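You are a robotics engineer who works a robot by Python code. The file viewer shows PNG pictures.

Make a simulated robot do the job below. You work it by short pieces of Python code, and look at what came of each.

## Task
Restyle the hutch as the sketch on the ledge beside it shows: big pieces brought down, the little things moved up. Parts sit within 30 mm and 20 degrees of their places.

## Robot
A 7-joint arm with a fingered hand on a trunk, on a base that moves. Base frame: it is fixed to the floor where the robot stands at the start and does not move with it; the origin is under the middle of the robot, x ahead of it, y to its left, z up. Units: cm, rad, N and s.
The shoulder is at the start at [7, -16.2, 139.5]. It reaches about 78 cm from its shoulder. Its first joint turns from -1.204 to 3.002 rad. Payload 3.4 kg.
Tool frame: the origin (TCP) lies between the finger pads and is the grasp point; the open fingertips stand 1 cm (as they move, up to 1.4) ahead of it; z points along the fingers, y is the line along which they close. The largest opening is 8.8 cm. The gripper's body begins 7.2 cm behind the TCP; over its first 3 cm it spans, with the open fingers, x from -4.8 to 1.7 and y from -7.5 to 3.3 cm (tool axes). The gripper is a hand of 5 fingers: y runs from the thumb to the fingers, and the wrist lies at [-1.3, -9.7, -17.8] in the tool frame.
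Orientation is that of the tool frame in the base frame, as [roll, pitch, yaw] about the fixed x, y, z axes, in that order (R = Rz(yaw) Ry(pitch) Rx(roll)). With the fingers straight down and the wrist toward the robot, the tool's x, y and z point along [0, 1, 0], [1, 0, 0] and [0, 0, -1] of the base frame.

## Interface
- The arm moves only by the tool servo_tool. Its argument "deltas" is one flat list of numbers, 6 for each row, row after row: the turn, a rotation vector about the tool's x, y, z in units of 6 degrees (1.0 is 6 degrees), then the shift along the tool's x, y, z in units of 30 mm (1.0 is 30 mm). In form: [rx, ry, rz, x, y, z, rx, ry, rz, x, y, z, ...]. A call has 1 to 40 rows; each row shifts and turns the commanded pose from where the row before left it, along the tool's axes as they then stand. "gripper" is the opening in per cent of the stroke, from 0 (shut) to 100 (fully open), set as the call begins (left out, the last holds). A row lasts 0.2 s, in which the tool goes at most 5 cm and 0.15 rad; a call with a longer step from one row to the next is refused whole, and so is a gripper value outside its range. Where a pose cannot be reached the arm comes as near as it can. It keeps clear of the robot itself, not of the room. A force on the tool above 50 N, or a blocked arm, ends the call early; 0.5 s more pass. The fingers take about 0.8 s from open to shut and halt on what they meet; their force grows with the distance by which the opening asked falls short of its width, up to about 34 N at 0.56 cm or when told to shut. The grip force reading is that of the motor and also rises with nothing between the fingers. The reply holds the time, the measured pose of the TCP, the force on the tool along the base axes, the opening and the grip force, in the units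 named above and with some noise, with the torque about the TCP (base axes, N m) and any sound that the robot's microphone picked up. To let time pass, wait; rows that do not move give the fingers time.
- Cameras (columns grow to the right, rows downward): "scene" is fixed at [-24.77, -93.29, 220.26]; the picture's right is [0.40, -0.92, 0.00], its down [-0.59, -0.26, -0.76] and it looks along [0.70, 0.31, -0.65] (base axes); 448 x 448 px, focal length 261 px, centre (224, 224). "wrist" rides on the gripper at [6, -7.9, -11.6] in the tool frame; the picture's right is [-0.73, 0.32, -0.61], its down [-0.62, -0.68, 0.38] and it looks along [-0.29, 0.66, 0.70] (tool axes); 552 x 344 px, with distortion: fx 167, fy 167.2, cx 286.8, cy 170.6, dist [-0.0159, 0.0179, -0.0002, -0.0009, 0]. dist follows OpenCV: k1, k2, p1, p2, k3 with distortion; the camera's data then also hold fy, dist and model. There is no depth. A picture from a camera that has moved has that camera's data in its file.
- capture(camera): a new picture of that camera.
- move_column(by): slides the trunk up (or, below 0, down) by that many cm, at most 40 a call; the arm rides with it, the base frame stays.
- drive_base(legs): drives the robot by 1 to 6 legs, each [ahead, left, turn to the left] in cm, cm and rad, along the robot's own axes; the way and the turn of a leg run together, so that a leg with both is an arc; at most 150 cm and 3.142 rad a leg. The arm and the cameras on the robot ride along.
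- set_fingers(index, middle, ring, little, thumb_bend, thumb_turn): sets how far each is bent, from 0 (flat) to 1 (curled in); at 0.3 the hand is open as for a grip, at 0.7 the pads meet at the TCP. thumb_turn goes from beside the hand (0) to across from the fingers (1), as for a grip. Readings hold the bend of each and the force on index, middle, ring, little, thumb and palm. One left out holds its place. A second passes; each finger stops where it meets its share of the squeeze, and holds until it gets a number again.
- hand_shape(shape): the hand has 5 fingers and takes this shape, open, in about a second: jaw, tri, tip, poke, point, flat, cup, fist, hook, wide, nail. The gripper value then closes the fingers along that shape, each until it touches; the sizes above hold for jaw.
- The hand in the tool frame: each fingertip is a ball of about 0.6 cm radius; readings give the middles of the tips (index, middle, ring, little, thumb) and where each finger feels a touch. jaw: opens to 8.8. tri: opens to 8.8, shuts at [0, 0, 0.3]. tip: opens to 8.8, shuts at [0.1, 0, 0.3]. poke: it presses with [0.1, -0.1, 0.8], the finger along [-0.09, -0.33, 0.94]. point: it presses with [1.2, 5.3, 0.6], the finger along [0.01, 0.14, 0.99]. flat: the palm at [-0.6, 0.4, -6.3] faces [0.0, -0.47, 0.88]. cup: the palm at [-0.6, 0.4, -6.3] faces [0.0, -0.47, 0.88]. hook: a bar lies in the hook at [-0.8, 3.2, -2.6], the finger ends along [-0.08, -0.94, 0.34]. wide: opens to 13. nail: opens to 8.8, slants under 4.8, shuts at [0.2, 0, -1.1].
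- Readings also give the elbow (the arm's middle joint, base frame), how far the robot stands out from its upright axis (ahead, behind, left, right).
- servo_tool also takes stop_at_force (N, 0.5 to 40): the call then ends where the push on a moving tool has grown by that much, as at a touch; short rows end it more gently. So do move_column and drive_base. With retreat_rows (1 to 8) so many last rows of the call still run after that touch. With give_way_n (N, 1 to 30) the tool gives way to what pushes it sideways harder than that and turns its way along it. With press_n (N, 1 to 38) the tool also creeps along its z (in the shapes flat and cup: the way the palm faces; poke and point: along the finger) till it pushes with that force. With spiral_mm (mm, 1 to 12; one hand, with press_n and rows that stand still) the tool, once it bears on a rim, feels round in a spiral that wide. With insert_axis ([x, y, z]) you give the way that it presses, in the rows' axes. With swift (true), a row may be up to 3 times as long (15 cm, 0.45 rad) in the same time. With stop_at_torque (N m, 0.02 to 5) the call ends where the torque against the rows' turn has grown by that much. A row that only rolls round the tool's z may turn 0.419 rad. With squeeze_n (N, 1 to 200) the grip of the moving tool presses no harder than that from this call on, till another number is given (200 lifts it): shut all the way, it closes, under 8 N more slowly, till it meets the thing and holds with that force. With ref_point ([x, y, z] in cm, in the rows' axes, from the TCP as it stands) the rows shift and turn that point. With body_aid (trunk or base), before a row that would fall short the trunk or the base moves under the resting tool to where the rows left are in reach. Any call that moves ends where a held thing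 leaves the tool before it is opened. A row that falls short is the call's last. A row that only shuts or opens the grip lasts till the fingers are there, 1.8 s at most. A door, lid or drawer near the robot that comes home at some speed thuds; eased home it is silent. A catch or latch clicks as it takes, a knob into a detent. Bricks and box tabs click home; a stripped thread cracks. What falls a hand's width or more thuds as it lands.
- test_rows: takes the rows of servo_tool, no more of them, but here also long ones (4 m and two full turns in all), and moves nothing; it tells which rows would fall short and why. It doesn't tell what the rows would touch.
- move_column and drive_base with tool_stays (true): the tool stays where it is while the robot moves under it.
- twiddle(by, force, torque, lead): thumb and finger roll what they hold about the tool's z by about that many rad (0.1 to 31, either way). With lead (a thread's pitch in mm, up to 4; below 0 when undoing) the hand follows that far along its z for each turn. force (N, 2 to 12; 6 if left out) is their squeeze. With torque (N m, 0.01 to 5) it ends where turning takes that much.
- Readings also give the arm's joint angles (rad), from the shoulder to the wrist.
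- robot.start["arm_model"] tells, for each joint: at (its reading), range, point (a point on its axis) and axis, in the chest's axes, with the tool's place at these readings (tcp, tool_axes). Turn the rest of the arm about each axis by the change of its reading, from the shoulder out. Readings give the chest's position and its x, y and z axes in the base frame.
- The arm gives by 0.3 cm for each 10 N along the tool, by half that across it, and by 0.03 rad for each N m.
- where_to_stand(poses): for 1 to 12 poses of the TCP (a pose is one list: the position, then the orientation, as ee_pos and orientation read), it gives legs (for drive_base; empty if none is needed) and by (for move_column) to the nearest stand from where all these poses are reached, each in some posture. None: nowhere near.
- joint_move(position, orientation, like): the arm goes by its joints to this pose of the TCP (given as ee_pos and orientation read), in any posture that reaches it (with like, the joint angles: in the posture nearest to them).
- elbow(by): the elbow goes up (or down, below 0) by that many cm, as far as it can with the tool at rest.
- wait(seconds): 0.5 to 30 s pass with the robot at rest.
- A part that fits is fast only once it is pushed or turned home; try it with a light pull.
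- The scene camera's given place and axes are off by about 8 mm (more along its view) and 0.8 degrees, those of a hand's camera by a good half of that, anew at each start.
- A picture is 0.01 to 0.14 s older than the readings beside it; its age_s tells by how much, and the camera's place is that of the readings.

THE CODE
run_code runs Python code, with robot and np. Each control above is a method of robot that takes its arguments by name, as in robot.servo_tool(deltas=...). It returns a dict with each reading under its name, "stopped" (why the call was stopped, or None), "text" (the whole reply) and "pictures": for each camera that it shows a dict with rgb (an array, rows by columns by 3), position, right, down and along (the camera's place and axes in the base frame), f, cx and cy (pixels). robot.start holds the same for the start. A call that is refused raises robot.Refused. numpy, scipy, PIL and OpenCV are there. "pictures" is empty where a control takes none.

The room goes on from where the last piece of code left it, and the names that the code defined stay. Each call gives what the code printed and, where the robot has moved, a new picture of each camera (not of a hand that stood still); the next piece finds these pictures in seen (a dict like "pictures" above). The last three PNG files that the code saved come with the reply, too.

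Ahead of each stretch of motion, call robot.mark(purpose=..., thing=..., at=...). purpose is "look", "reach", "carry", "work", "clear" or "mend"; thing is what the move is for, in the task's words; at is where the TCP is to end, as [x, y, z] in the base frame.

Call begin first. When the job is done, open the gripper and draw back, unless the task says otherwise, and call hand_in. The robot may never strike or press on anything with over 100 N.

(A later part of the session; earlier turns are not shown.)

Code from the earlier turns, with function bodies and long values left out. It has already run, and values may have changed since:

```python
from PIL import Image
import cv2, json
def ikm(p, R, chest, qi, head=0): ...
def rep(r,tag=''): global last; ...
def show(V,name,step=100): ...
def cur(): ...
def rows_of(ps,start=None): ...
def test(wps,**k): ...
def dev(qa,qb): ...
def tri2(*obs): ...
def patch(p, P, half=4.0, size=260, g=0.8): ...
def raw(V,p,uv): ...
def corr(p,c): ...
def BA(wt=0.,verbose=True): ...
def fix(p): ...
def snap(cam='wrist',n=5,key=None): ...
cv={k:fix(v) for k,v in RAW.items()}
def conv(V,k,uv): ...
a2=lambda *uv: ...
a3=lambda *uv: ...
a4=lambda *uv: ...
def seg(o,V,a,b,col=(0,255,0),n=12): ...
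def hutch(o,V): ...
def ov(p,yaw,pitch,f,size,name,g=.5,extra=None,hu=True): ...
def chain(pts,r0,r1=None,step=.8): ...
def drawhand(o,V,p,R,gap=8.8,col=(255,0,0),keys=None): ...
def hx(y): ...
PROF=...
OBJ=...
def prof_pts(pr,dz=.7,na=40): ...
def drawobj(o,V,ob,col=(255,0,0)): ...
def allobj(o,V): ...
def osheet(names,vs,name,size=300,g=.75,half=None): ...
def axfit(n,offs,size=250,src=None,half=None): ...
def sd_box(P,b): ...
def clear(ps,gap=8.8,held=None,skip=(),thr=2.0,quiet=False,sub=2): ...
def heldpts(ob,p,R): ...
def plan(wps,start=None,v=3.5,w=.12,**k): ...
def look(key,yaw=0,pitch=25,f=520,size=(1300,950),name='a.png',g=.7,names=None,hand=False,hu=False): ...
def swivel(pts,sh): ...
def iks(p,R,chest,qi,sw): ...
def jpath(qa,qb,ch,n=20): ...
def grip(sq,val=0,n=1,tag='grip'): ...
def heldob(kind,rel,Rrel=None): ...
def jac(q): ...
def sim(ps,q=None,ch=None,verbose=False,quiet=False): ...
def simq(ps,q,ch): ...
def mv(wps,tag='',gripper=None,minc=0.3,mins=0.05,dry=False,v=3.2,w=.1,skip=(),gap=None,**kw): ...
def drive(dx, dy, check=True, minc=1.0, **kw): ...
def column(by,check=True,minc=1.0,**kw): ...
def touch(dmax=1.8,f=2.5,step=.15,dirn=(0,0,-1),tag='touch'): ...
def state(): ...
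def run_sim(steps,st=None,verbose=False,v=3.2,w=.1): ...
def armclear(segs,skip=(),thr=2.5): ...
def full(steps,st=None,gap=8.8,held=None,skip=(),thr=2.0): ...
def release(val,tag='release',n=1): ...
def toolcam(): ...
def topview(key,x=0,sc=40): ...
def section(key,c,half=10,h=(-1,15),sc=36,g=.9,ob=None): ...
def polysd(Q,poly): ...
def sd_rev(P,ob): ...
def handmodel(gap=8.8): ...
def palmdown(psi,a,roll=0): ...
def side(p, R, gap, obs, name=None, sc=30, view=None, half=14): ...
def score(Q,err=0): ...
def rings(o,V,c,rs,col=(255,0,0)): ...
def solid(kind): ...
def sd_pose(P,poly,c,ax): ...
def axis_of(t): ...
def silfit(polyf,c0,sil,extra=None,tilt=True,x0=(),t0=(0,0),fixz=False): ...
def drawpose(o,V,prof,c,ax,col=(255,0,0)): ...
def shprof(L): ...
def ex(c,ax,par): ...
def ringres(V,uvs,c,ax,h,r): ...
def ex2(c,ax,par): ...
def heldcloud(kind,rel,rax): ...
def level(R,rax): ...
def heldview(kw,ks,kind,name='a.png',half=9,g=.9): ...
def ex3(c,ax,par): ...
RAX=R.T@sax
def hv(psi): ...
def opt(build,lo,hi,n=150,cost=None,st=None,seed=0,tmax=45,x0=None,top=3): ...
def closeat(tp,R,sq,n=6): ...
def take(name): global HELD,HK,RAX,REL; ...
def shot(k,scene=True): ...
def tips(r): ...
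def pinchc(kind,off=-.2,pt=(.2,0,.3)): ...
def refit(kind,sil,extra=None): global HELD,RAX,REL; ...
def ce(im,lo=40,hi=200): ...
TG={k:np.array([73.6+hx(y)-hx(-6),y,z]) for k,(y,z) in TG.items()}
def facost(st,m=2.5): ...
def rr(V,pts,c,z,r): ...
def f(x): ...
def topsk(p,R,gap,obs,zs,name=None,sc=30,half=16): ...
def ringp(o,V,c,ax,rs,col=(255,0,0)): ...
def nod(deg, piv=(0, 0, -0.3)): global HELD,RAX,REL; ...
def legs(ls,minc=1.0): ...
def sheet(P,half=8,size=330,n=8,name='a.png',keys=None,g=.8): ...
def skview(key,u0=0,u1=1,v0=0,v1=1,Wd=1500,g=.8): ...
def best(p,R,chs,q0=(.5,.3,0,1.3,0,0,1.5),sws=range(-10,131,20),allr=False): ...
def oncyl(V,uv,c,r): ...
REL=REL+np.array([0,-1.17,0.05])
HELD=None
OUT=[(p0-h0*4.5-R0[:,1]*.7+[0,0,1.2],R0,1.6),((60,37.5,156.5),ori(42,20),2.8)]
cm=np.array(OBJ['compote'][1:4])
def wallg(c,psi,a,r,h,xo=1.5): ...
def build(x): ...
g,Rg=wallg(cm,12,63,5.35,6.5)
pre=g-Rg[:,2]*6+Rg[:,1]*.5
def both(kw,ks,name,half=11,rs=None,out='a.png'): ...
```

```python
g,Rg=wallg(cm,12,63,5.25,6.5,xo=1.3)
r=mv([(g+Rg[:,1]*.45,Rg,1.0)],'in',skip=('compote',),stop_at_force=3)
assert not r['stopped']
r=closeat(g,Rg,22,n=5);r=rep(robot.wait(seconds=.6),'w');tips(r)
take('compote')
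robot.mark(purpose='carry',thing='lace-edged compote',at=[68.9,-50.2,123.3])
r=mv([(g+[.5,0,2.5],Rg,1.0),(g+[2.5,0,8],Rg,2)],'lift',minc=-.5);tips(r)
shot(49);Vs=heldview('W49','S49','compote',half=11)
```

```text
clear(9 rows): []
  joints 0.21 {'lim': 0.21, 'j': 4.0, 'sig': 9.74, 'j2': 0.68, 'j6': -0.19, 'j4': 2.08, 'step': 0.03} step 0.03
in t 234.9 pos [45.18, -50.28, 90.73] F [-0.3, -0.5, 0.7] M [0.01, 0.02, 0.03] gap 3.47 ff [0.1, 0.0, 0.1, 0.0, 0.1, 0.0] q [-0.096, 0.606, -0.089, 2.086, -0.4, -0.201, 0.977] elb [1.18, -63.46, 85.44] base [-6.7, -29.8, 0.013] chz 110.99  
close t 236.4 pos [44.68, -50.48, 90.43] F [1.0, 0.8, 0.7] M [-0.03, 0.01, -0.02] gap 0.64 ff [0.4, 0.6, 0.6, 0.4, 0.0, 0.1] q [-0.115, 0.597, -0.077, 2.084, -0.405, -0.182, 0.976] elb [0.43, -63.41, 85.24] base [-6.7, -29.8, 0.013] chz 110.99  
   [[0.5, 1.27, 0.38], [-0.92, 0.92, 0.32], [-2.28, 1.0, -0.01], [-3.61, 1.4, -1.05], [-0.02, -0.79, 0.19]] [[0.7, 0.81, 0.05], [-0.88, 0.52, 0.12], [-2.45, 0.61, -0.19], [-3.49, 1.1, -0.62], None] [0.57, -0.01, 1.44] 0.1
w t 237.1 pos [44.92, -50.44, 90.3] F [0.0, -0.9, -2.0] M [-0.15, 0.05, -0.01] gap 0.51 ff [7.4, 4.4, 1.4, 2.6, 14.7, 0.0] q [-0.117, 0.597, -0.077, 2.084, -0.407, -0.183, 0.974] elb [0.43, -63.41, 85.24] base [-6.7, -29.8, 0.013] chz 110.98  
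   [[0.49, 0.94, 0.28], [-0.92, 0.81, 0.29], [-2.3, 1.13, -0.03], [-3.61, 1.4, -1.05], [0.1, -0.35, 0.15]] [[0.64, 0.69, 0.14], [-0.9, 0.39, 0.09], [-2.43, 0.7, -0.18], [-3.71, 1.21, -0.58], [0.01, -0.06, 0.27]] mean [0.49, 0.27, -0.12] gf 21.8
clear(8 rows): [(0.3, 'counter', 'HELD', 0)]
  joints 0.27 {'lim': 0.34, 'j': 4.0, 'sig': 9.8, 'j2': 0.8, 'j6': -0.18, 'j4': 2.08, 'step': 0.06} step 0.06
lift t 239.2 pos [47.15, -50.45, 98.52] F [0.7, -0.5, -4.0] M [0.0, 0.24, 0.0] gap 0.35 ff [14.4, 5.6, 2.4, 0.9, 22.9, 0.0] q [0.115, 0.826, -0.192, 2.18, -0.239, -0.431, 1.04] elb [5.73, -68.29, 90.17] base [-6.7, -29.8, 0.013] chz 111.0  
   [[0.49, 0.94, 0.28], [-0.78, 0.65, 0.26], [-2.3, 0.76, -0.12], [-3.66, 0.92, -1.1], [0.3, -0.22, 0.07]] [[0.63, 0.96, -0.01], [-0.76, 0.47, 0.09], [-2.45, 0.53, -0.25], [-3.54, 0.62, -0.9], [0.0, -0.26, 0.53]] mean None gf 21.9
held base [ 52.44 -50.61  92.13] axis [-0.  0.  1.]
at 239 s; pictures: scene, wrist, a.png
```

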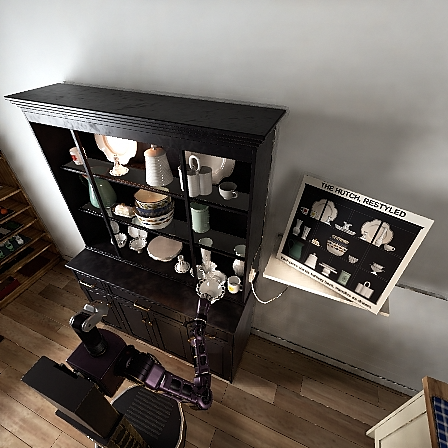

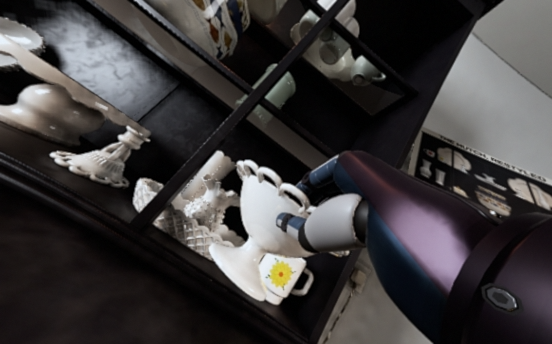

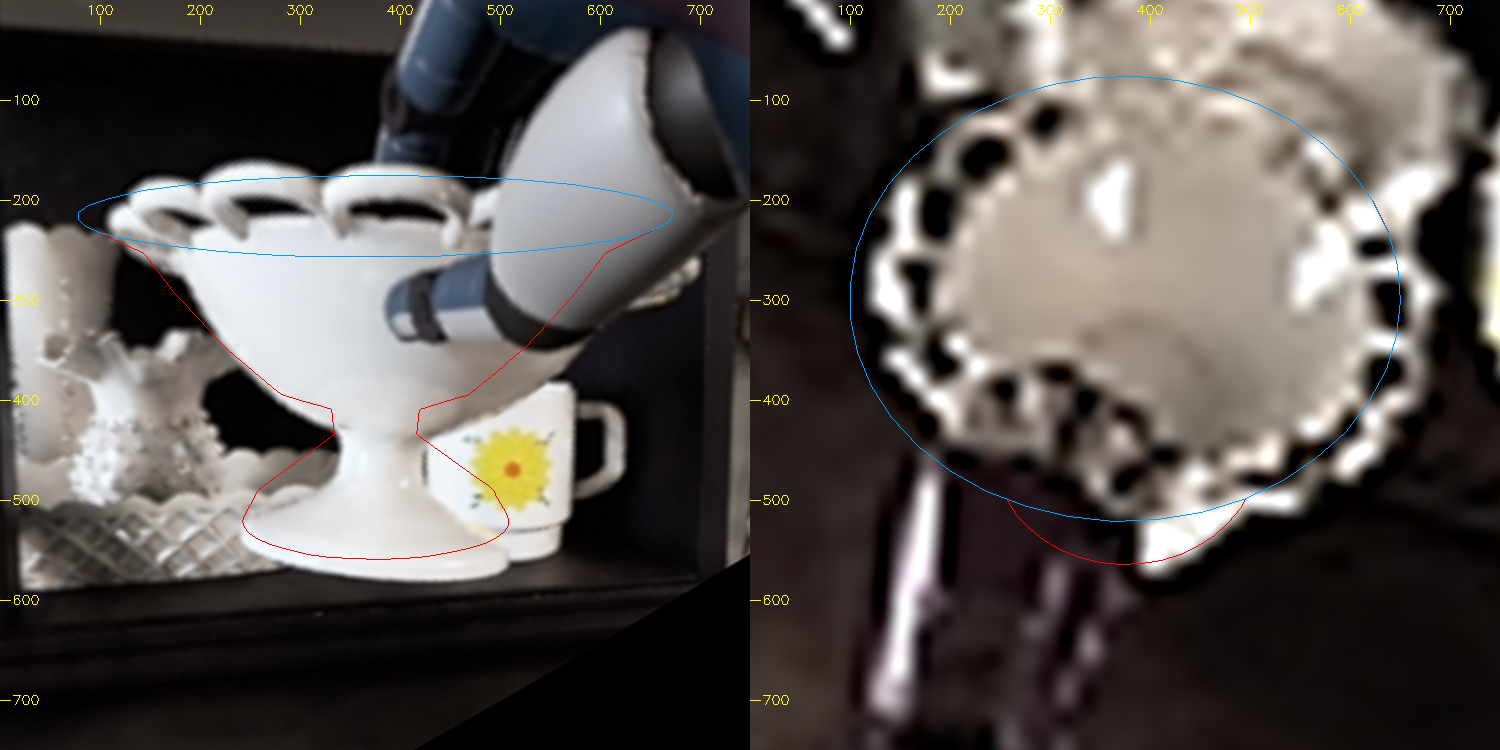

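```python
sil=[(Vs[0],[(243,535),(300,565),(400,577),(480,578),(508,565),(340,452),(420,455),(200,300),(250,375),(300,412),(560,365),(500,402),(250,162),(380,165),(108,222),(700,270)],1.),(Vs[1],[(118,290),(150,165),(690,300),(620,470)],.4)]
refit('compote',sil,pinchc('compote'))
Vs=heldview('W49','S49','compote',half=11)
p,R=cur()
def lev(Rn): return level(Rn,RAX)
def build(x):
    col,bx,psi,e=x
    Rt=lev(palmdown(psi,63));t=TG['compote']-Rt@REL
    S=[('base',[0,0,col])]
    if abs(e)>3: S+=[('elbow',e)]
    return S+[('arm',[((50,-50,125.5),Rt),(t+[-6,0,2.5],Rt),(t+[0,0,1.5],Rt),(t,Rt)])]
x=opt(build,[18,0,-5,-1],[30,1,14,1],n=40,tmax=20)
s=full(build(x),gap=.5,held=HELD)
```

```text
fit c [ 51.52 -50.29  91.49] axis [ 0.14 -0.12  0.98] tilt 10.4 par [] rms 0.15
held base [ 51.52 -50.29  91.49] axis [ 0.14 -0.12  0.98]
0.165 [18.6  0.   4.2  0.6] 0.17 {'lim': 0.31, 'j': 4.0, 'sig': 7.32, 'j2': 0.83, 'j6': -0.16, 'j4': 1.22, 'step': 0.16} [ 0.89  0.42 -0.45  1.22 -0.37 -0.16  0.82]
0.165 [18.6  0.   5.1  0.4] 0.16 {'lim': 0.31, 'j': 4.0, 'sig': 7.47, 'j2': 0.83, 'j6': -0.15, 'j4': 1.22, 'step': 0.17} [ 0.89  0.43 -0.46  1.22 -0.35 -0.15  0.82]
0.164 [18.3  0.1  3.1  0.8] 0.16 {'lim': 0.3, 'j': 4.0, 'sig': 7.2, 'j2': 0.83, 'j6': -0.19, 'j4': 1.23, 'step': 0.17} [ 0.89  0.41 -0.44  1.23 -0.39 -0.19  0.82]
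40 tries
 arm {'lim': 0.31, 'j': 4.0, 'sig': 7.32, 'j2': 0.83, 'j6': -0.16, 'j4': 1.22, 'step': 0.16} err 0 step 0.16 end [ 0.89  0.42 -0.45  1.22 -0.37 -0.16  0.82] sw 35
score 0.17 {'lim': 0.31, 'j': 4.0, 'sig': 7.32, 'j2': 0.83, 'j6': -0.16, 'j4': 1.22, 'step': 0.16}
clear(8 rows): []
clear(12 rows): [(0.0, 'mid', 'HELD', 11)]
forearm: []
at 239 s; pictures: a.png
```

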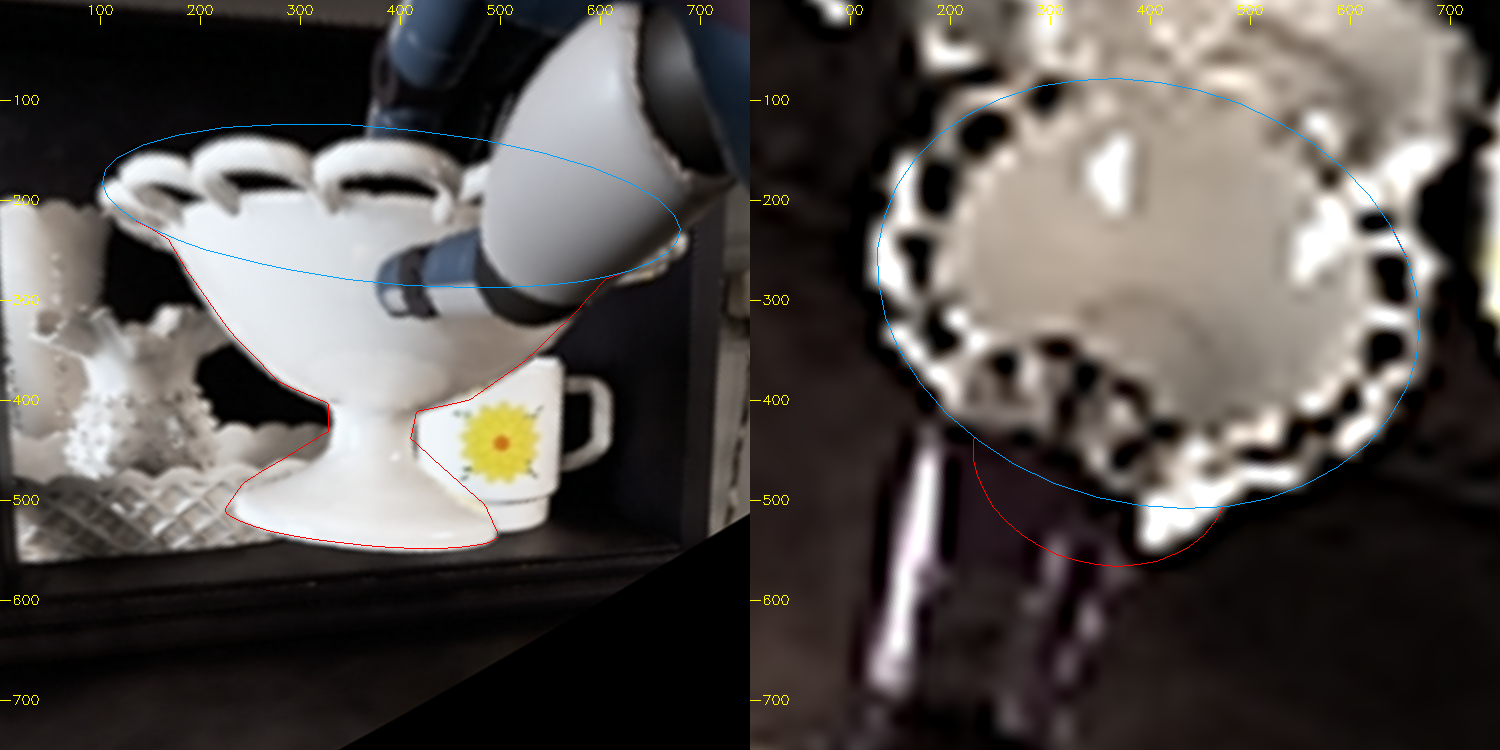

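```python
column(20)
Rt=lev(palmdown(5,63));t=TG['compote']-Rt@REL
r=mv([((50,-50,126),Rt,2.6),(t+[-6,0,2.6],Rt,2.6),(t+[0,0,1.5],Rt,1.8)],'in',minc=.8);tips(r)
shot(50);Vs=heldview('W50','S50','compote',half=11)
```

```text
clear(12 rows): []
column t 242.2 pos [47.31, -50.54, 118.3] F [1.2, 0.3, -3.6] M [0.02, 0.2, 0.01] gap 0.31 ff [15.1, 5.7, 2.8, 0.2, 23.5, 0.0] q [0.12, 0.827, -0.201, 2.176, -0.251, -0.433, 1.054] elb [6.02, -68.36, 110.2] base [-6.7, -29.8, 0.013] chz 131.0  
clear(14 rows): []
  joints 0.21 {'lim': 0.32, 'j': 4.0, 'sig': 7.25, 'j2': 0.83, 'j6': -0.15, 'j4': 1.21, 'step': 0.12} step 0.12
in t 246.0 pos [68.82, -50.05, 124.79] F [-0.6, -1.0, -2.9] M [0.08, 0.23, 0.01] gap 0.31 ff [14.3, 5.8, 3.3, 0.1, 24.3, 0.1] q [0.881, 0.454, -0.457, 1.255, -0.356, -0.168, 0.836] elb [24.23, -58.29, 114.84] base [-6.7, -29.8, 0.013] chz 130.95  
   [[0.64, 0.94, 0.27], [-0.97, 0.69, 0.37], [-2.33, 0.8, 0.02], [-3.58, 1.24, -1.09], [0.12, -0.38, 0.28]] [[0.64, 1.01, -0.01], [-0.89, 0.44, 0.14], [-2.23, 0.48, -0.16], None, [-0.11, -0.23, 0.49]] mean None gf 22.3
held base [ 74.01 -51.34 118.47] axis [-0. -0.  1.]
at 246 s; pictures: scene, wrist, a.png
```

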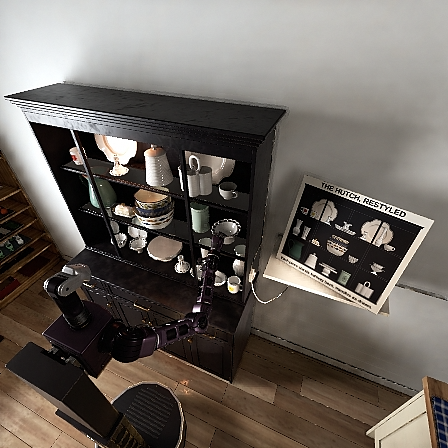

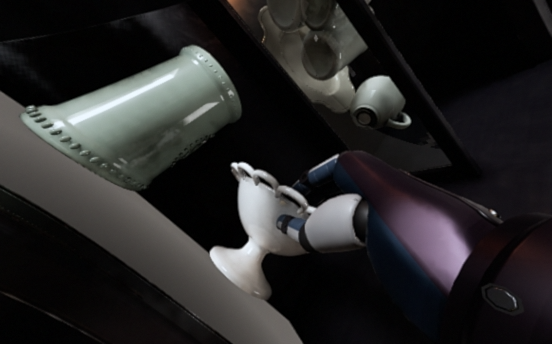

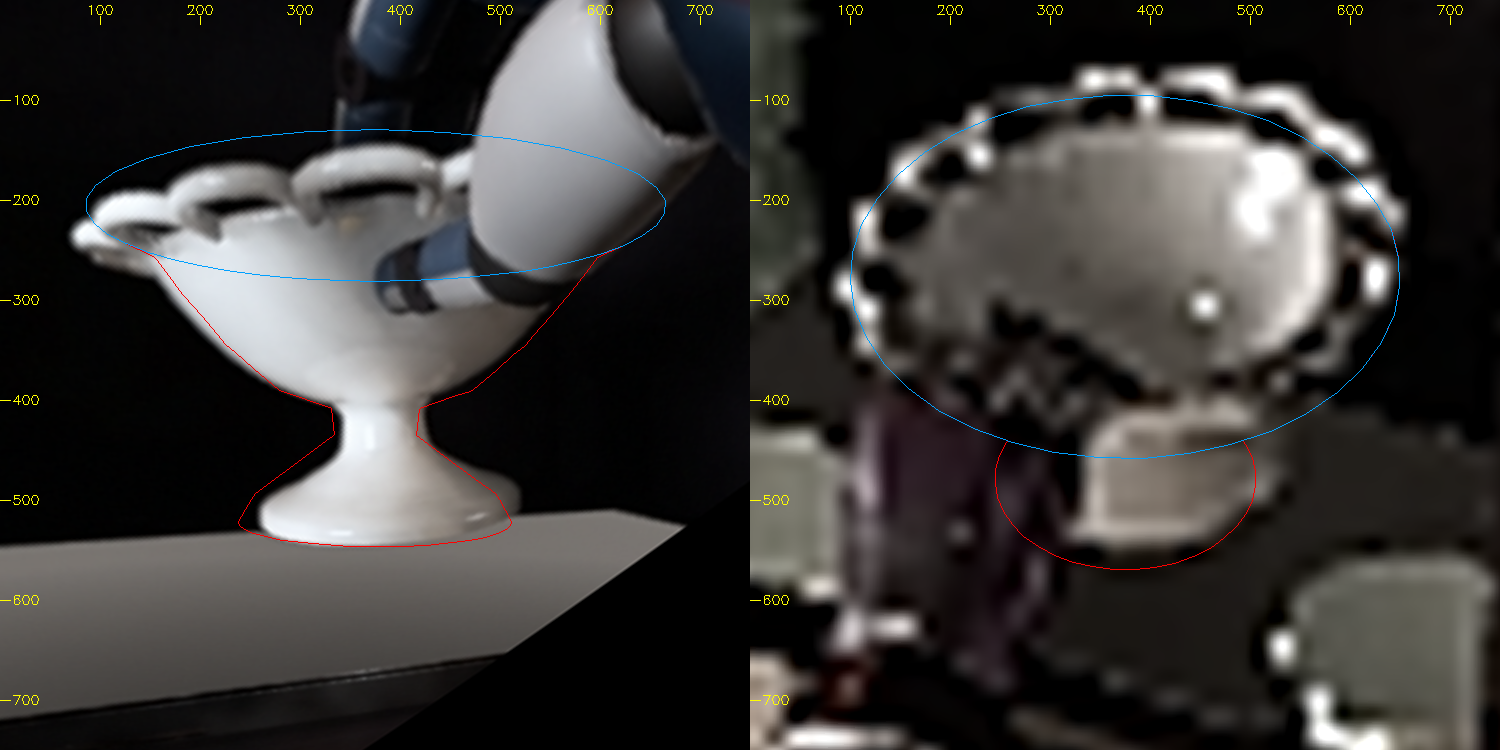

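```python
r=touch(2.4,f=4.0,step=.15);r=rep(robot.wait(seconds=.5),'w');tips(r)
shot(51);Vs=heldview('W51','S51','compote',half=11)
```

```text
touch t 249.3 pos [68.61, -50.18, 123.31] F [-1.1, 0.8, 0.3] M [0.04, 0.17, -0.04] gap 0.36 ff [11.5, 6.7, 2.6, 0.1, 22.3, 0.0] q [0.845, 0.424, -0.408, 1.236, -0.389, -0.127, 0.82] elb [23.75, -57.27, 114.11] base [-6.7, -29.8, 0.013] chz 131.04 STOP stopped in row 14: the force on the tool changed by as much as was asked; the commanded pose now lies on the row's line, as far along as the tool got
w t 249.8 pos [68.61, -50.18, 123.32] F [-1.6, -0.3, -1.3] M [0.03, 0.19, 0.01] gap 0.37 ff [11.8, 6.8, 2.7, 0.1, 22.6, 0.1] q [0.845, 0.424, -0.41, 1.236, -0.389, -0.127, 0.82] elb [23.75, -57.27, 114.11] base [-6.7, -29.8, 0.013] chz 131.04  
   [[0.2, 1.01, 0.21], [-0.97, 0.69, 0.37], [-2.18, 0.73, -0.14], [-3.58, 1.24, -1.09], [0.01, -0.32, 0.22]] [[0.41, 0.86, 0.04], [-0.93, 0.39, 0.07], [-2.19, 0.45, -0.23], None, [-0.27, -0.24, 0.52]] mean [-1.04, -0.44, -1.0] gf 22.1
held base [ 73.82 -51.5  117.02] axis [-0.01 -0.    1.  ]
at 250 s; pictures: scene, wrist, a.png
```

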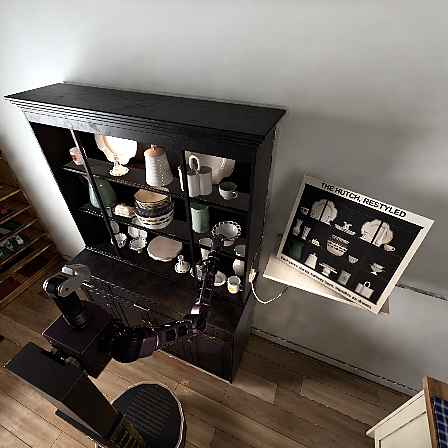

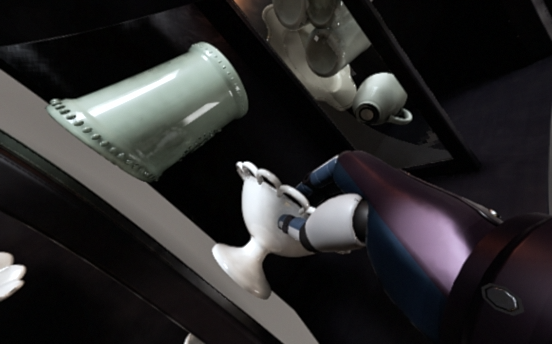

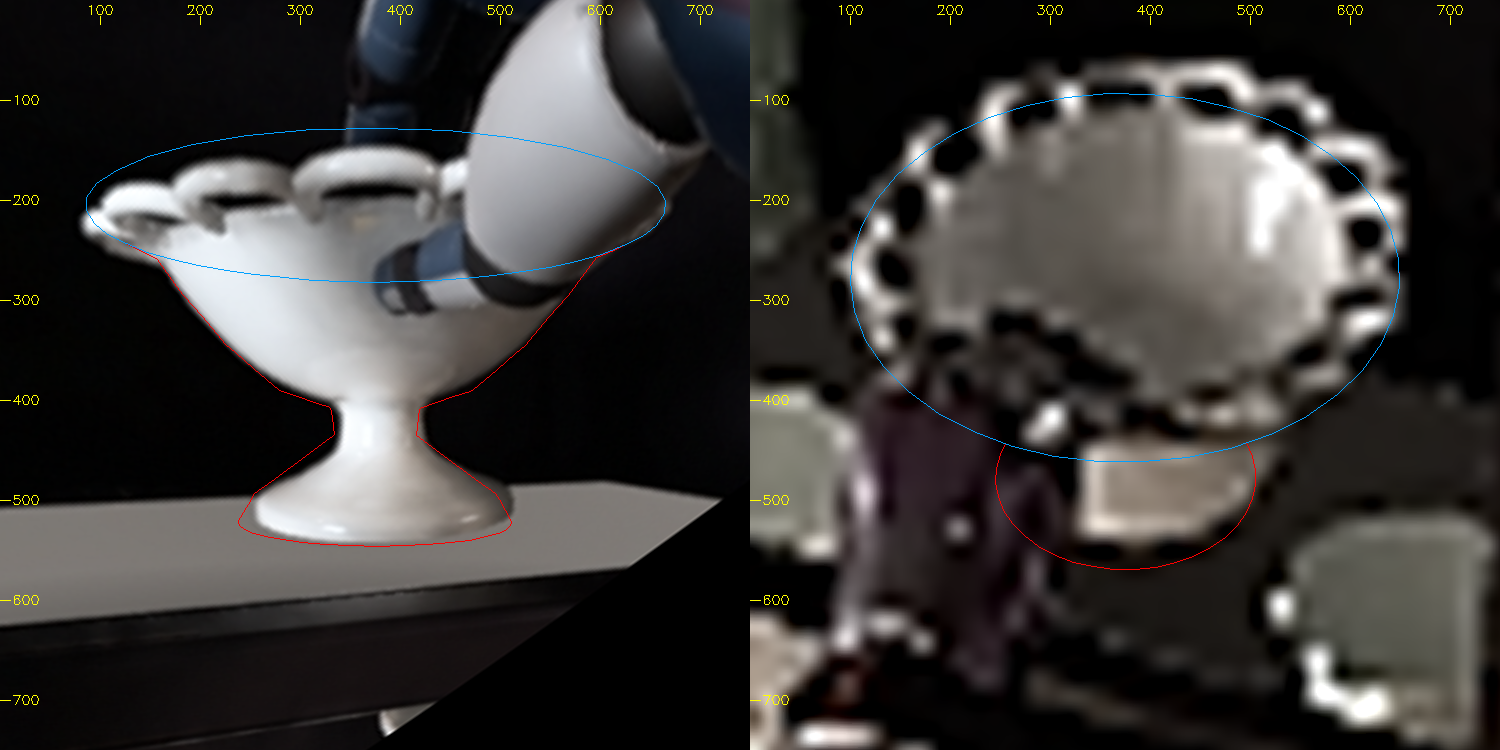

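```python
robot.mark(purpose='clear',thing='lace-edged compote',at=[55,-52,126])
r=release(14);p,R=cur()
r=rep(robot.servo_tool(deltas=rows_of([(p+R[:,1]*.2,R),(p+R[:,1]*.4,R)]),gripper=40),'open');tips(r);HELD=None
OBJ['compote']=('compote',74.2,-51.6,116.8)
shot(52);Vs=both('W52','S52','compote')
O=[];VY=[]
for k in ('W49','W47'):
    V=patch(cv[k],np.array(OBJ['yel'][1:4])+[0,0,4],9,750,.9);o=V['rgb'].copy();drawobj(o,V,OBJ['yel']);show(dict(V,rgb=o),'b.png');O.append(np.array(Image.open('b.png')));VY.append(V)
Image.fromarray(np.hstack(O)).save('b.png')
```

```text
release t 251.2 pos [68.8, -50.23, 123.21] F [2.0, -0.6, 0.0] M [0.02, 0.02, -0.01] gap 1.23 ff [1.3, 0.0, 0.1, 0.0, 0.1, 0.0] q [0.848, 0.424, -0.41, 1.232, -0.387, -0.127, 0.822] elb [23.7, -57.18, 113.86] base [-6.7, -29.8, 0.013] chz 131.04  
open t 251.9 pos [68.88, -49.99, 123.77] F [0.2, -0.5, 0.5] M [0.02, -0.03, 0.03] gap 3.47 ff [0.1, 0.0, 0.0, 0.0, 0.0, 0.1] q [0.859, 0.424, -0.419, 1.229, -0.382, -0.133, 0.822] elb [23.74, -57.08, 114.46] base [-6.7, -29.8, 0.013] chz 131.04  
   [[0.46, 2.48, 0.33], [-0.99, 2.26, 0.37], [-2.24, 2.38, -0.04], [-3.63, 2.52, -1.04], [0.0, -2.35, 0.36]] None mean None gf 0.2
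at 252 s; pictures: scene, wrist, a.png, b.png
```

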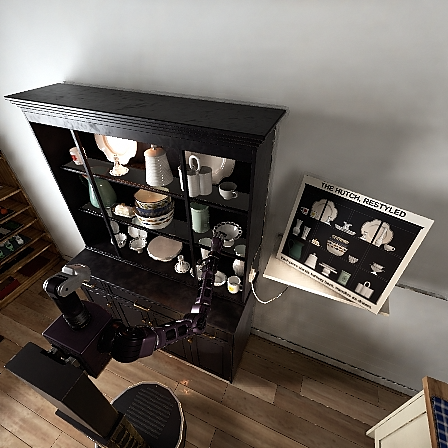

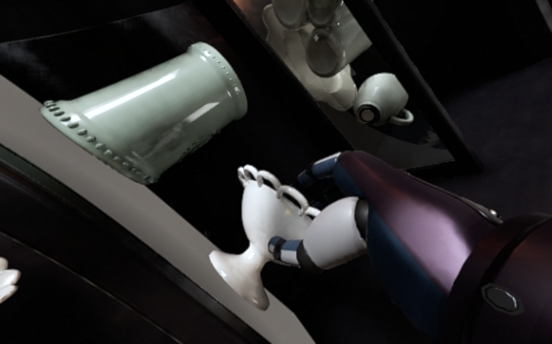

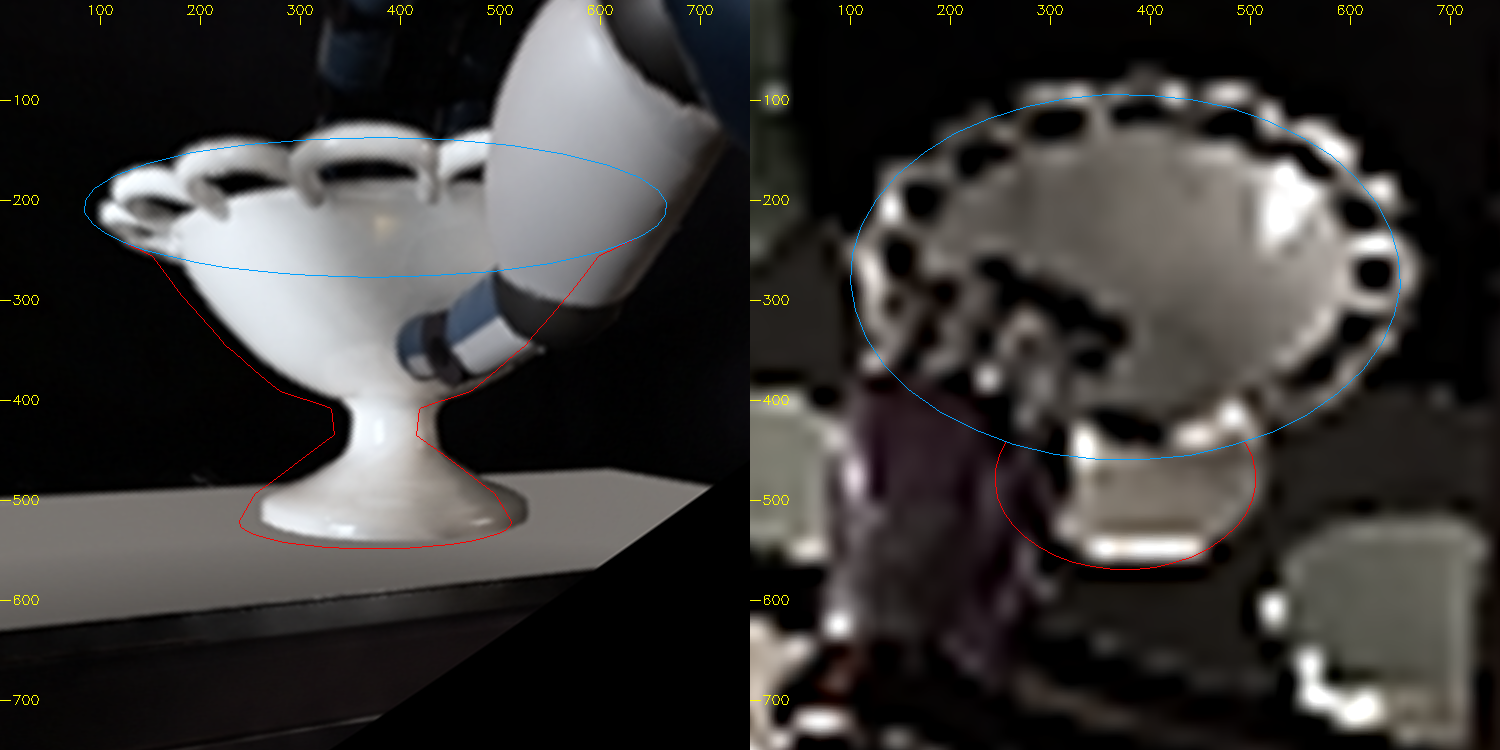

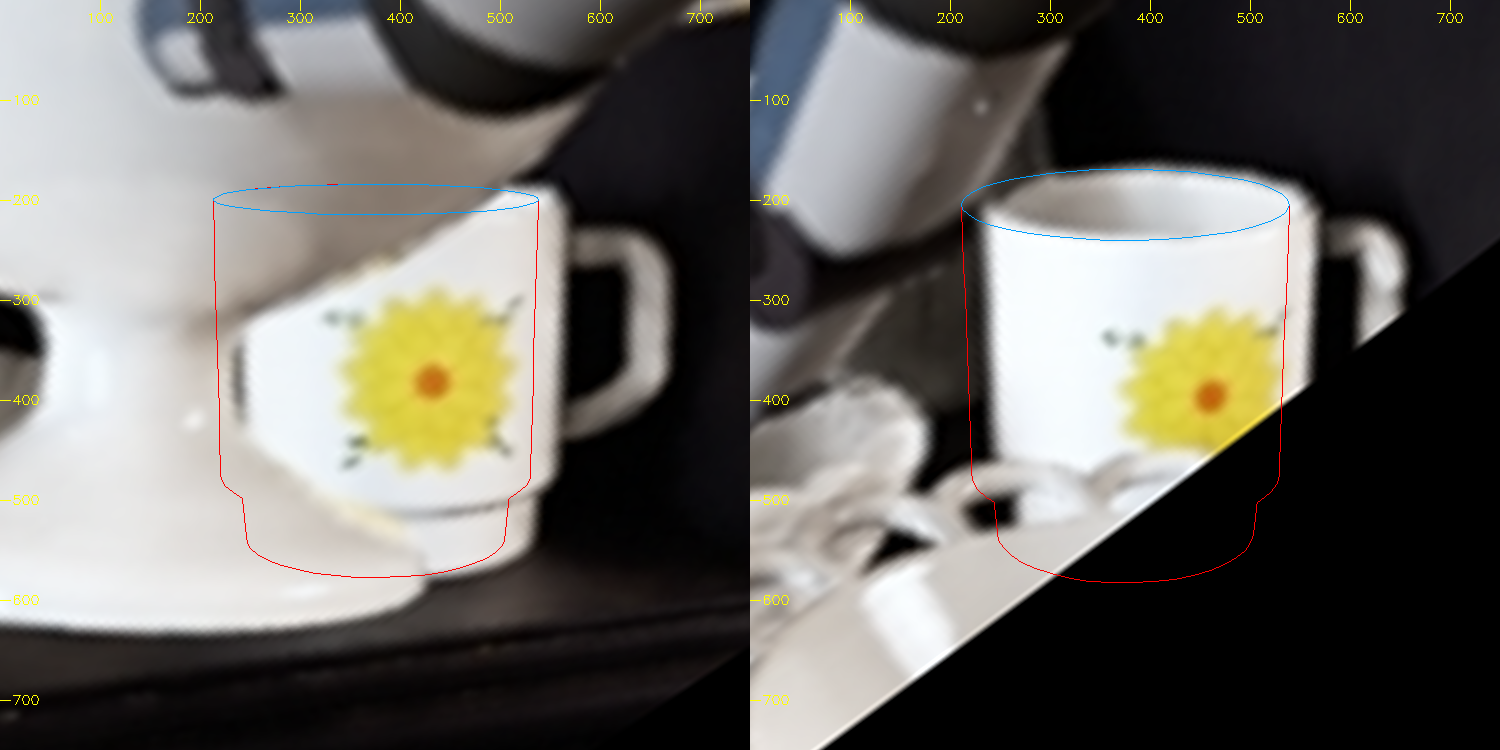

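```python
OBJ['compote']=('compote',74.1,-52.2,116.8);ym=np.array([67.0,-59.85,86.2]);OBJ['yel']=('mug',*ym)
print(oncyl(VY[0],(432,382),ym,3.8),oncyl(VY[1],(461,397),ym,3.8))
p0,R0=cur()
OUT=[(p0-R0[:,2]*6.5,R0,1.6)]
def build(x):
    cz,psi,e1,bx,by,e2,x1,y1,z1,a1=x
    g,Rg=wallg(ym,psi,25,3.5,6.05,.7);t,Rt=wallg(TG['yel'],psi+10,25,3.5,6.05,.7)
    S=[('arm',OUT+[((54,-56,124),palmdown(psi,38))]),('base',[0,0,cz-131])]
    if abs(e1)>3: S+=[('elbow',e1)]
    S+=[('arm',[(g+[-2,0,6],Rg),(g+[0,0,4],Rg),(g,Rg)]),('arm',[(g+[0,0,3],Rg),((x1,y1,z1),palmdown(psi+5,a1))]),('base',[bx+6.7,by+29.8,0]),('base',[0,0,145.2-cz])]
    if abs(e2)>3: S+=[('elbow',e2)]
    return S+[('arm',[((51,33,152),Rt),((58,33.5,156.5),Rt),(t+[0,0,1.8],Rt),(t,Rt)])]
x=opt(build,[100,-12,-3,-7,40,0,42,-62,96,25],[120,5,12,4,62,28,50,-48,112,25.1],n=200,cost=lambda x,s:facost(s)+.02*(abs(x[2])>3)+max(0,x[6]+x[3]+6.7-50)*.05,tmax=55)
```

```text
(np.float64(169.0), np.float64(4.62)) (np.float64(169.0), np.float64(4.6))
0.159 [120.   -1.8   0.    0.1  47.8   9.4  43.2 -56.5 100.4  25.1] 0.16 {'lim': 0.19, 'j': 4.0, 'sig': 6.52, 'j2': 1.4, 'j6': -0.13, 'j4': 1.14, 'step': 0.17} [ 2.16  0.54 -1.9   1.17  1.47 -0.8   0.63]
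0.159 [120.   -4.5  -1.8  -0.4  51.2  10.9  43.  -56.5 104.3  25.1] 0.16 {'lim': 0.19, 'j': 3.0, 'sig': 6.01, 'j2': 1.41, 'j6': -0.13, 'j4': 1.12, 'step': 0.17} [ 2.22  0.55 -2.05  1.13  1.58 -0.73  0.6 ]
0.157 [118.6   0.1   2.5  -0.8  49.1   9.9  43.5 -56.7  98.   25.1] 0.16 {'lim': 0.18, 'j': 3.0, 'sig': 5.68, 'j2': 1.4, 'j6': -0.13, 'j4': 1.07, 'step': 0.17} [ 2.21  0.52 -2.06  1.08  1.7  -0.69  0.47]
184 tries
at 252 s; pictures: none, as the robot has not moved
```

```python
for x in ([131,-3,0,0,50,10,43.5,-56,108,25],[131,-3,0,0,50,0,43.5,-56,108,25],[124,-3,0,0,50,10,43.5,-56,104,25]):
    print(x);s=full(build(x),gap=3.4,skip=('yel','compote'))
```

```text
[131, -3, 0, 0, 50, 10, 43.5, -56, 108, 25]
 arm {'lim': 0.32, 'j': 6.0, 'sig': 7.35, 'j2': 0.95, 'j6': -0.13, 'j4': 1.23, 'step': 0.13} err 0 step 0.13 end [ 0.87  0.95 -0.58  1.98  0.41 -1.09  0.82] sw 60
 arm {'lim': 0.32, 'j': 6.0, 'sig': 3.46, 'j2': 0.95, 'j6': -0.23, 'j4': 0.72, 'step': 0.19} err 0 step 0.19 end [ 0.83  0.5  -0.86  0.72  0.39 -0.23  0.59] sw 62
 arm {'lim': 0.31, 'j': 4.0, 'sig': 3.46, 'j2': 1.18, 'j6': -0.23, 'j4': 0.72, 'step': 0.22} err 0 step 0.22 end [ 0.3   1.18 -0.52  2.2   0.3  -0.91  1.02] sw 78
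 elbow [ 1.48  1.33 -1.91  2.2   0.09 -0.82  1.58] sw 104
 arm {'lim': 0.19, 'j': 6.0, 'sig': 7.33, 'j2': 1.34, 'j6': -0.82, 'j4': 1.15, 'step': 0.16} err 0 step 0.16 end [ 2.01  0.6  -1.6   1.16  1.3  -0.95  0.57] sw 90
score 0.1 {'lim': 0.19, 'j': 6.0, 'sig': 3.46, 'j2': 1.34, 'j6': -0.13, 'j4': 0.72, 'step': 0.22}
clear(12 rows): []
clear(2 rows): []
clear(13 rows): []
clear(11 rows): []
clear(28 rows): []
clear(6 rows): []
clear(19 rows): []
forearm: []
[131, -3, 0, 0, 50, 0, 43.5, -56, 108, 25]
 arm {'lim': 0.32, 'j': 6.0, 'sig': 7.35, 'j2': 0.95, 'j6': -0.13, 'j4': 1.23, 'step': 0.13} err 0 step 0.13 end [ 0.87  0.95 -0.58  1.98  0.41 -1.09  0.82] sw 60
 arm {'lim': 0.32, 'j': 6.0, 'sig': 3.46, 'j2': 0.95, 'j6': -0.23, 'j4': 0.72, 'step': 0.19} err 0 step 0.19 end [ 0.83  0.5  -0.86  0.72  0.39 -0.23  0.59] sw 62
 arm {'lim': 0.31, 'j': 4.0, 'sig': 3.46, 'j2': 1.18, 'j6': -0.23, 'j4': 0.72, 'step': 0.22} err 0 step 0.22 end [ 0.3   1.18 -0.52  2.2   0.3  -0.91  1.02] sw 78
 arm {'lim': -0.34, 'j': 6.0, 'sig': 8.93, 'j2': 1.18, 'j6': -0.91, 'j4': 1.15, 'step': 0.16} err 0 step 0.16 end [ 1.6   0.44 -0.73  1.16  0.77 -1.33  0.32] sw 46
score -0.34 {'lim': -0.34, 'j': 6.0, 'sig': 3.46, 'j2': 1.18, 'j6': -0.13, 'j4': 0.72, 'step': 0.22}
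clear(12 rows): []
clear(2 rows): []
clear(13 rows): []
clear(11 rows): []
clear(28 rows): []
clear(6 rows): []
clear(19 rows): []
forearm: []
[124, -3, 0, 0, 50, 10, 43.5, -56, 104, 25]
 arm {'lim': 0.32, 'j': 6.0, 'sig': 7.35, 'j2': 0.95, 'j6': -0.13, 'j4': 1.23, 'step': 0.13} err 0 step 0.13 end [ 0.87  0.95 -0.58  1.98  0.41 -1.09  0.82] sw 60
 arm {'lim': 0.32, 'j': 6.0, 'sig': 5.97, 'j2': 0.95, 'j6': -0.49, 'j4': 1.04, 'step': 0.14} err 0 step 0.14 end [ 0.83  0.61 -0.79  1.04  0.42 -0.49  0.58] sw 60
 arm {'lim': 0.27, 'j': 4.0, 'sig': 5.97, 'j2': 1.23, 'j6': -0.49, 'j4': 1.04, 'step': 0.18} err 0 step 0.18 end [ 0.4   1.23 -0.54  2.24  0.39 -0.96  1.02] sw 78
 elbow [ 1.73  1.34 -2.08  2.24  0.2  -0.83  1.53] sw 103
 arm {'lim': 0.2, 'j': 4.0, 'sig': 6.86, 'j2': 1.34, 'j6': -0.83, 'j4': 1.15, 'step': 0.16} err 0 step 0.16 end [ 2.09  0.59 -1.77  1.16  1.4  -0.87  0.59] sw 98
score 0.15 {'lim': 0.2, 'j': 4.0, 'sig': 5.97, 'j2': 1.37, 'j6': -0.13, 'j4': 1.04, 'step': 0.18}
clear(12 rows): []
clear(4 rows): []
clear(11 rows): []
clear(10 rows): []
clear(28 rows): []
clear(9 rows): []
clear(18 rows): []
forearm: []
at 252 s; pictures: none, as the robot has not moved
```

```python
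S=build([122,-3,0,0,50,10,43.5,-56,104,25])
mv(S[0][1],'out',skip=('compote',),stop_at_force=None) if False else mv(S[0][1],'out',skip=('compote',))
robot.mark(purpose='reach',thing='yellow flower mug',at=[63.5,-59,92.3])
column(-9)
g,Rg=wallg(ym,-3,25,3.5,6.05,.7)
mv([(g+[-4,0,12],Rg),(g+[-.5,0,5],Rg,2.2)],'pre')
r=rep(robot.set_fingers(little=.2),'little');tips(r);print(r['bend'])
shot(53);Vs=both('W53','S53','yel',half=9)
side(g+hv(-3)*.4,Rg,3.4,[OBJ['yel']],'b.png')
```

```text
clear(12 rows): []
  joints 0.2 {'lim': 0.32, 'j': 6.0, 'sig': 7.35, 'j2': 0.95, 'j6': -0.13, 'j4': 1.23, 'step': 0.13} step 0.13
out t 255.4 pos [54.13, -56.18, 123.96] F [0.7, 1.2, -0.8] M [0.01, -0.05, 0.0] gap 3.51 ff [0.1, 0.0, 0.0, 0.0, 0.2, 0.1] q [0.867, 0.974, -0.583, 1.97, 0.426, -1.079, 0.82] elb [16.46, -70.61, 120.89] base [-6.7, -29.8, 0.013] chz 131.1  
clear(6 rows): []
column t 257.1 pos [54.24, -56.07, 115.03] F [0.7, -0.6, -0.3] M [0.03, 0.03, 0.01] gap 3.51 ff [0.1, 0.1, 0.0, 0.0, 0.1, 0.0] q [0.873, 0.974, -0.586, 1.969, 0.428, -1.079, 0.822] elb [16.4, -70.52, 111.63] base [-6.7, -29.8, 0.013] chz 122.11  
clear(10 rows): []
  joints 0.22 {'lim': 0.33, 'j': 6.0, 'sig': 7.62, 'j2': 0.97, 'j6': -0.68, 'j4': 1.24, 'step': 0.11} step 0.11
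pre t 259.5 pos [62.87, -59.19, 97.15] F [0.4, 0.6, 0.1] M [0.06, 0.01, -0.03] gap 3.51 ff [0.1, 0.1, 0.0, 0.1, 0.0, 0.0] q [0.86, 0.714, -0.723, 1.26, 0.487, -0.695, 0.55] elb [20.85, -64.68, 107.57] base [-6.7, -29.8, 0.013] chz 122.11  
little t 260.6 pos [62.86, -59.21, 97.17] F [-1.1, -0.6, 0.2] M [-0.03, 0.02, -0.01] gap 3.31 ff [0.1, 0.0, 0.0, 0.1, 0.0, 0.1] q [0.86, 0.714, -0.723, 1.262, 0.487, -0.695, 0.552] elb [20.85, -64.68, 107.57] base [-6.7, -29.8, 0.013] chz 122.11  
   [[0.55, 2.42, 0.29], [-0.99, 2.26, 0.37], [-2.24, 2.38, -0.04], [-3.92, 5.17, -1.85], [-0.02, -2.33, 0.11]] None mean [0.06, 0.11, 0.06] gf 0.1
[0.54, 0.54, 0.54, 0.25, 0.53, 1.0]
at 261 s; pictures: scene, wrist, a.png, b.png
```

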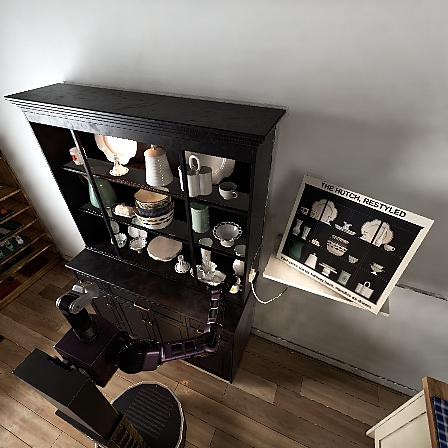

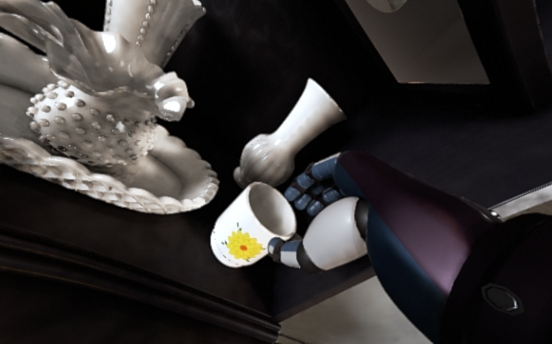

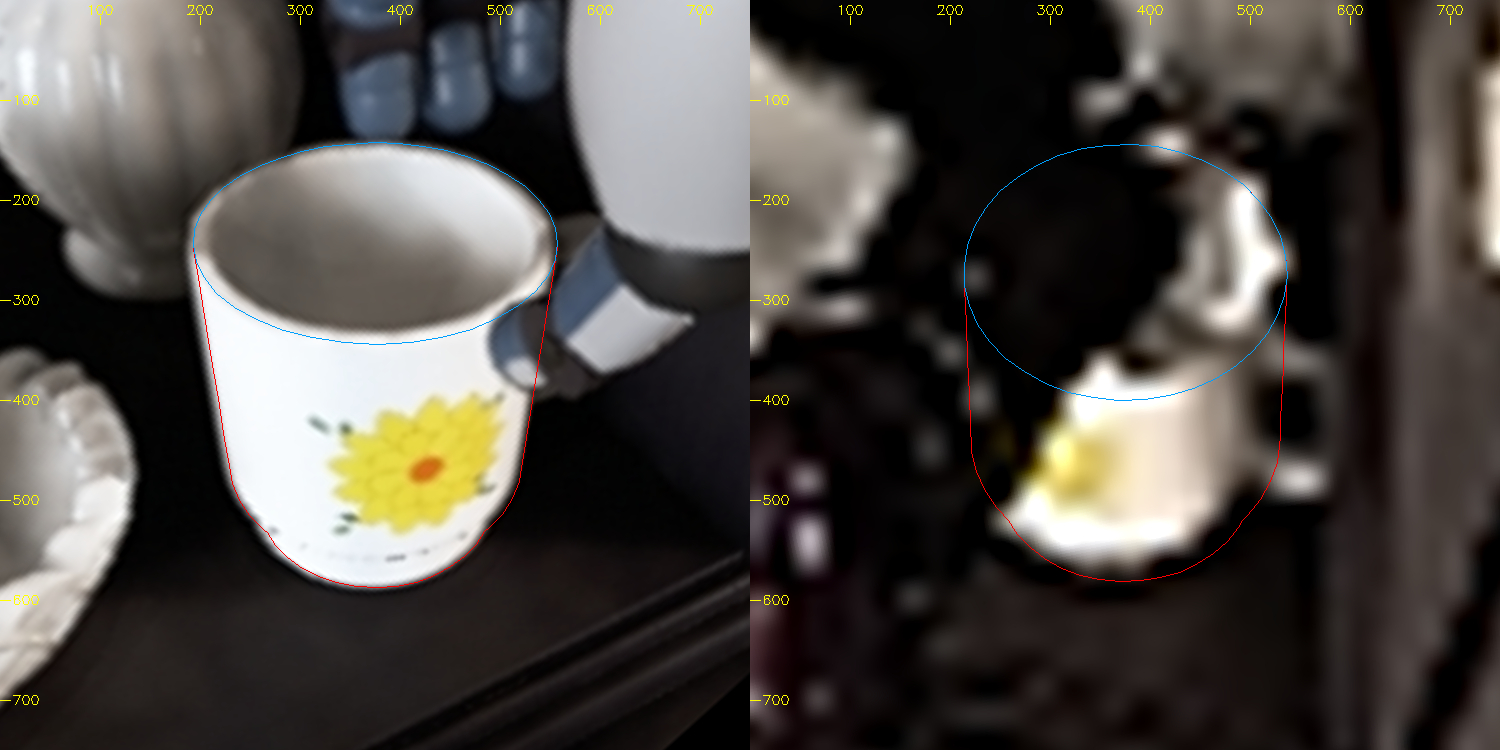

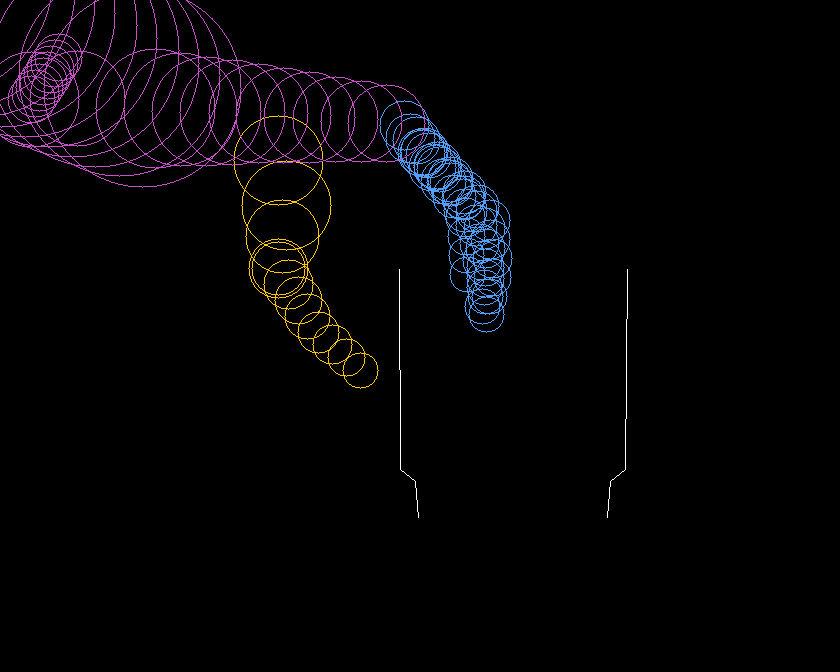

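```python
print(oncyl(Vs[0],(426,469),ym,3.8))
r=mv([(g+hv(-3)*.3+[0,0,3.2],Rg,1.4),(g+hv(-3)*.3+[0,0,.5],Rg,.8),(g+hv(-3)*.1,Rg,.6)],'in',skip=('yel',),stop_at_force=3,squeeze_n=18)
assert not r['stopped']
r=rep(robot.set_fingers(index=.8,middle=.8,ring=.8,thumb_bend=.8),'close');tips(r);print(r['bend'])
r=rep(robot.wait(seconds=.6),'w');tips(r);print(r['bend'])
take('yel');shot(54);Vs=heldview('W54','S54','mug',half=8)
```

```text
(np.float64(168.5), np.float64(4.77))
clear(8 rows): []
  joints 0.29 {'lim': 0.72, 'j': 6.0, 'sig': 6.4, 'j2': 0.71, 'j6': -0.55, 'j4': 1.08, 'step': 0.04} step 0.04
in t 263.6 pos [63.59, -58.89, 92.31] F [-0.3, 0.0, -0.2] M [0.01, -0.02, 0.0] gap 3.31 ff [0.0, 0.0, 0.0, 0.0, 0.1, 0.0] q [0.829, 0.632, -0.728, 1.089, 0.443, -0.548, 0.529] elb [21.37, -62.43, 106.2] base [-6.7, -29.8, 0.013] chz 122.11  
close t 265.5 pos [63.68, -58.93, 92.23] F [-0.2, 0.1, 0.4] M [0.07, 0.02, 0.01] gap 0.15 ff [11.5, 5.8, 3.3, 0.0, 18.7, 0.1] q [0.829, 0.635, -0.726, 1.098, 0.445, -0.56, 0.532] elb [21.17, -62.34, 106.09] base [-6.7, -29.8, 0.013] chz 122.07  
   [[0.6, 1.33, 0.21], [-0.63, 0.2, -0.49], [-2.15, -0.19, -0.89], [-3.83, 5.39, -2.05], [0.74, -0.37, 0.22]] [[0.75, 1.2, 0.16], [-0.29, -0.23, -0.08], [-1.91, -0.59, -1.02], None, [0.49, -0.08, 0.18]] mean [0.18, 0.04, 0.03] gf 19.6
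[0.66, 0.74, 0.75, 0.21, 0.73, 0.99]
w t 266.1 pos [63.69, -58.92, 92.22] F [0.5, 0.3, 1.0] M [0.08, 0.04, 0.02] gap 0.14 ff [11.3, 5.2, 3.4, 0.0, 18.2, 0.0] q [0.829, 0.635, -0.726, 1.096, 0.445, -0.56, 0.532] elb [21.17, -62.34, 106.09] base [-6.7, -29.8, 0.013] chz 122.07  
   [[0.6, 1.33, 0.21], [-0.63, 0.2, -0.49], [-2.12, -0.07, -0.87], [-3.83, 5.39, -2.05], [0.74, -0.37, 0.22]] [[0.74, 1.17, 0.1], [-0.33, -0.21, -0.1], [-1.98, -0.57, -0.94], None, [0.47, -0.1, 0.2]] mean [0.09, 0.05, -0.17] gf 18.8
[0.66, 0.74, 0.75, 0.21, 0.73, 0.99]
held base [ 67.   -59.85  86.2 ] axis [-0. -0.  1.]
at 266 s; pictures: scene, wrist, a.png
```

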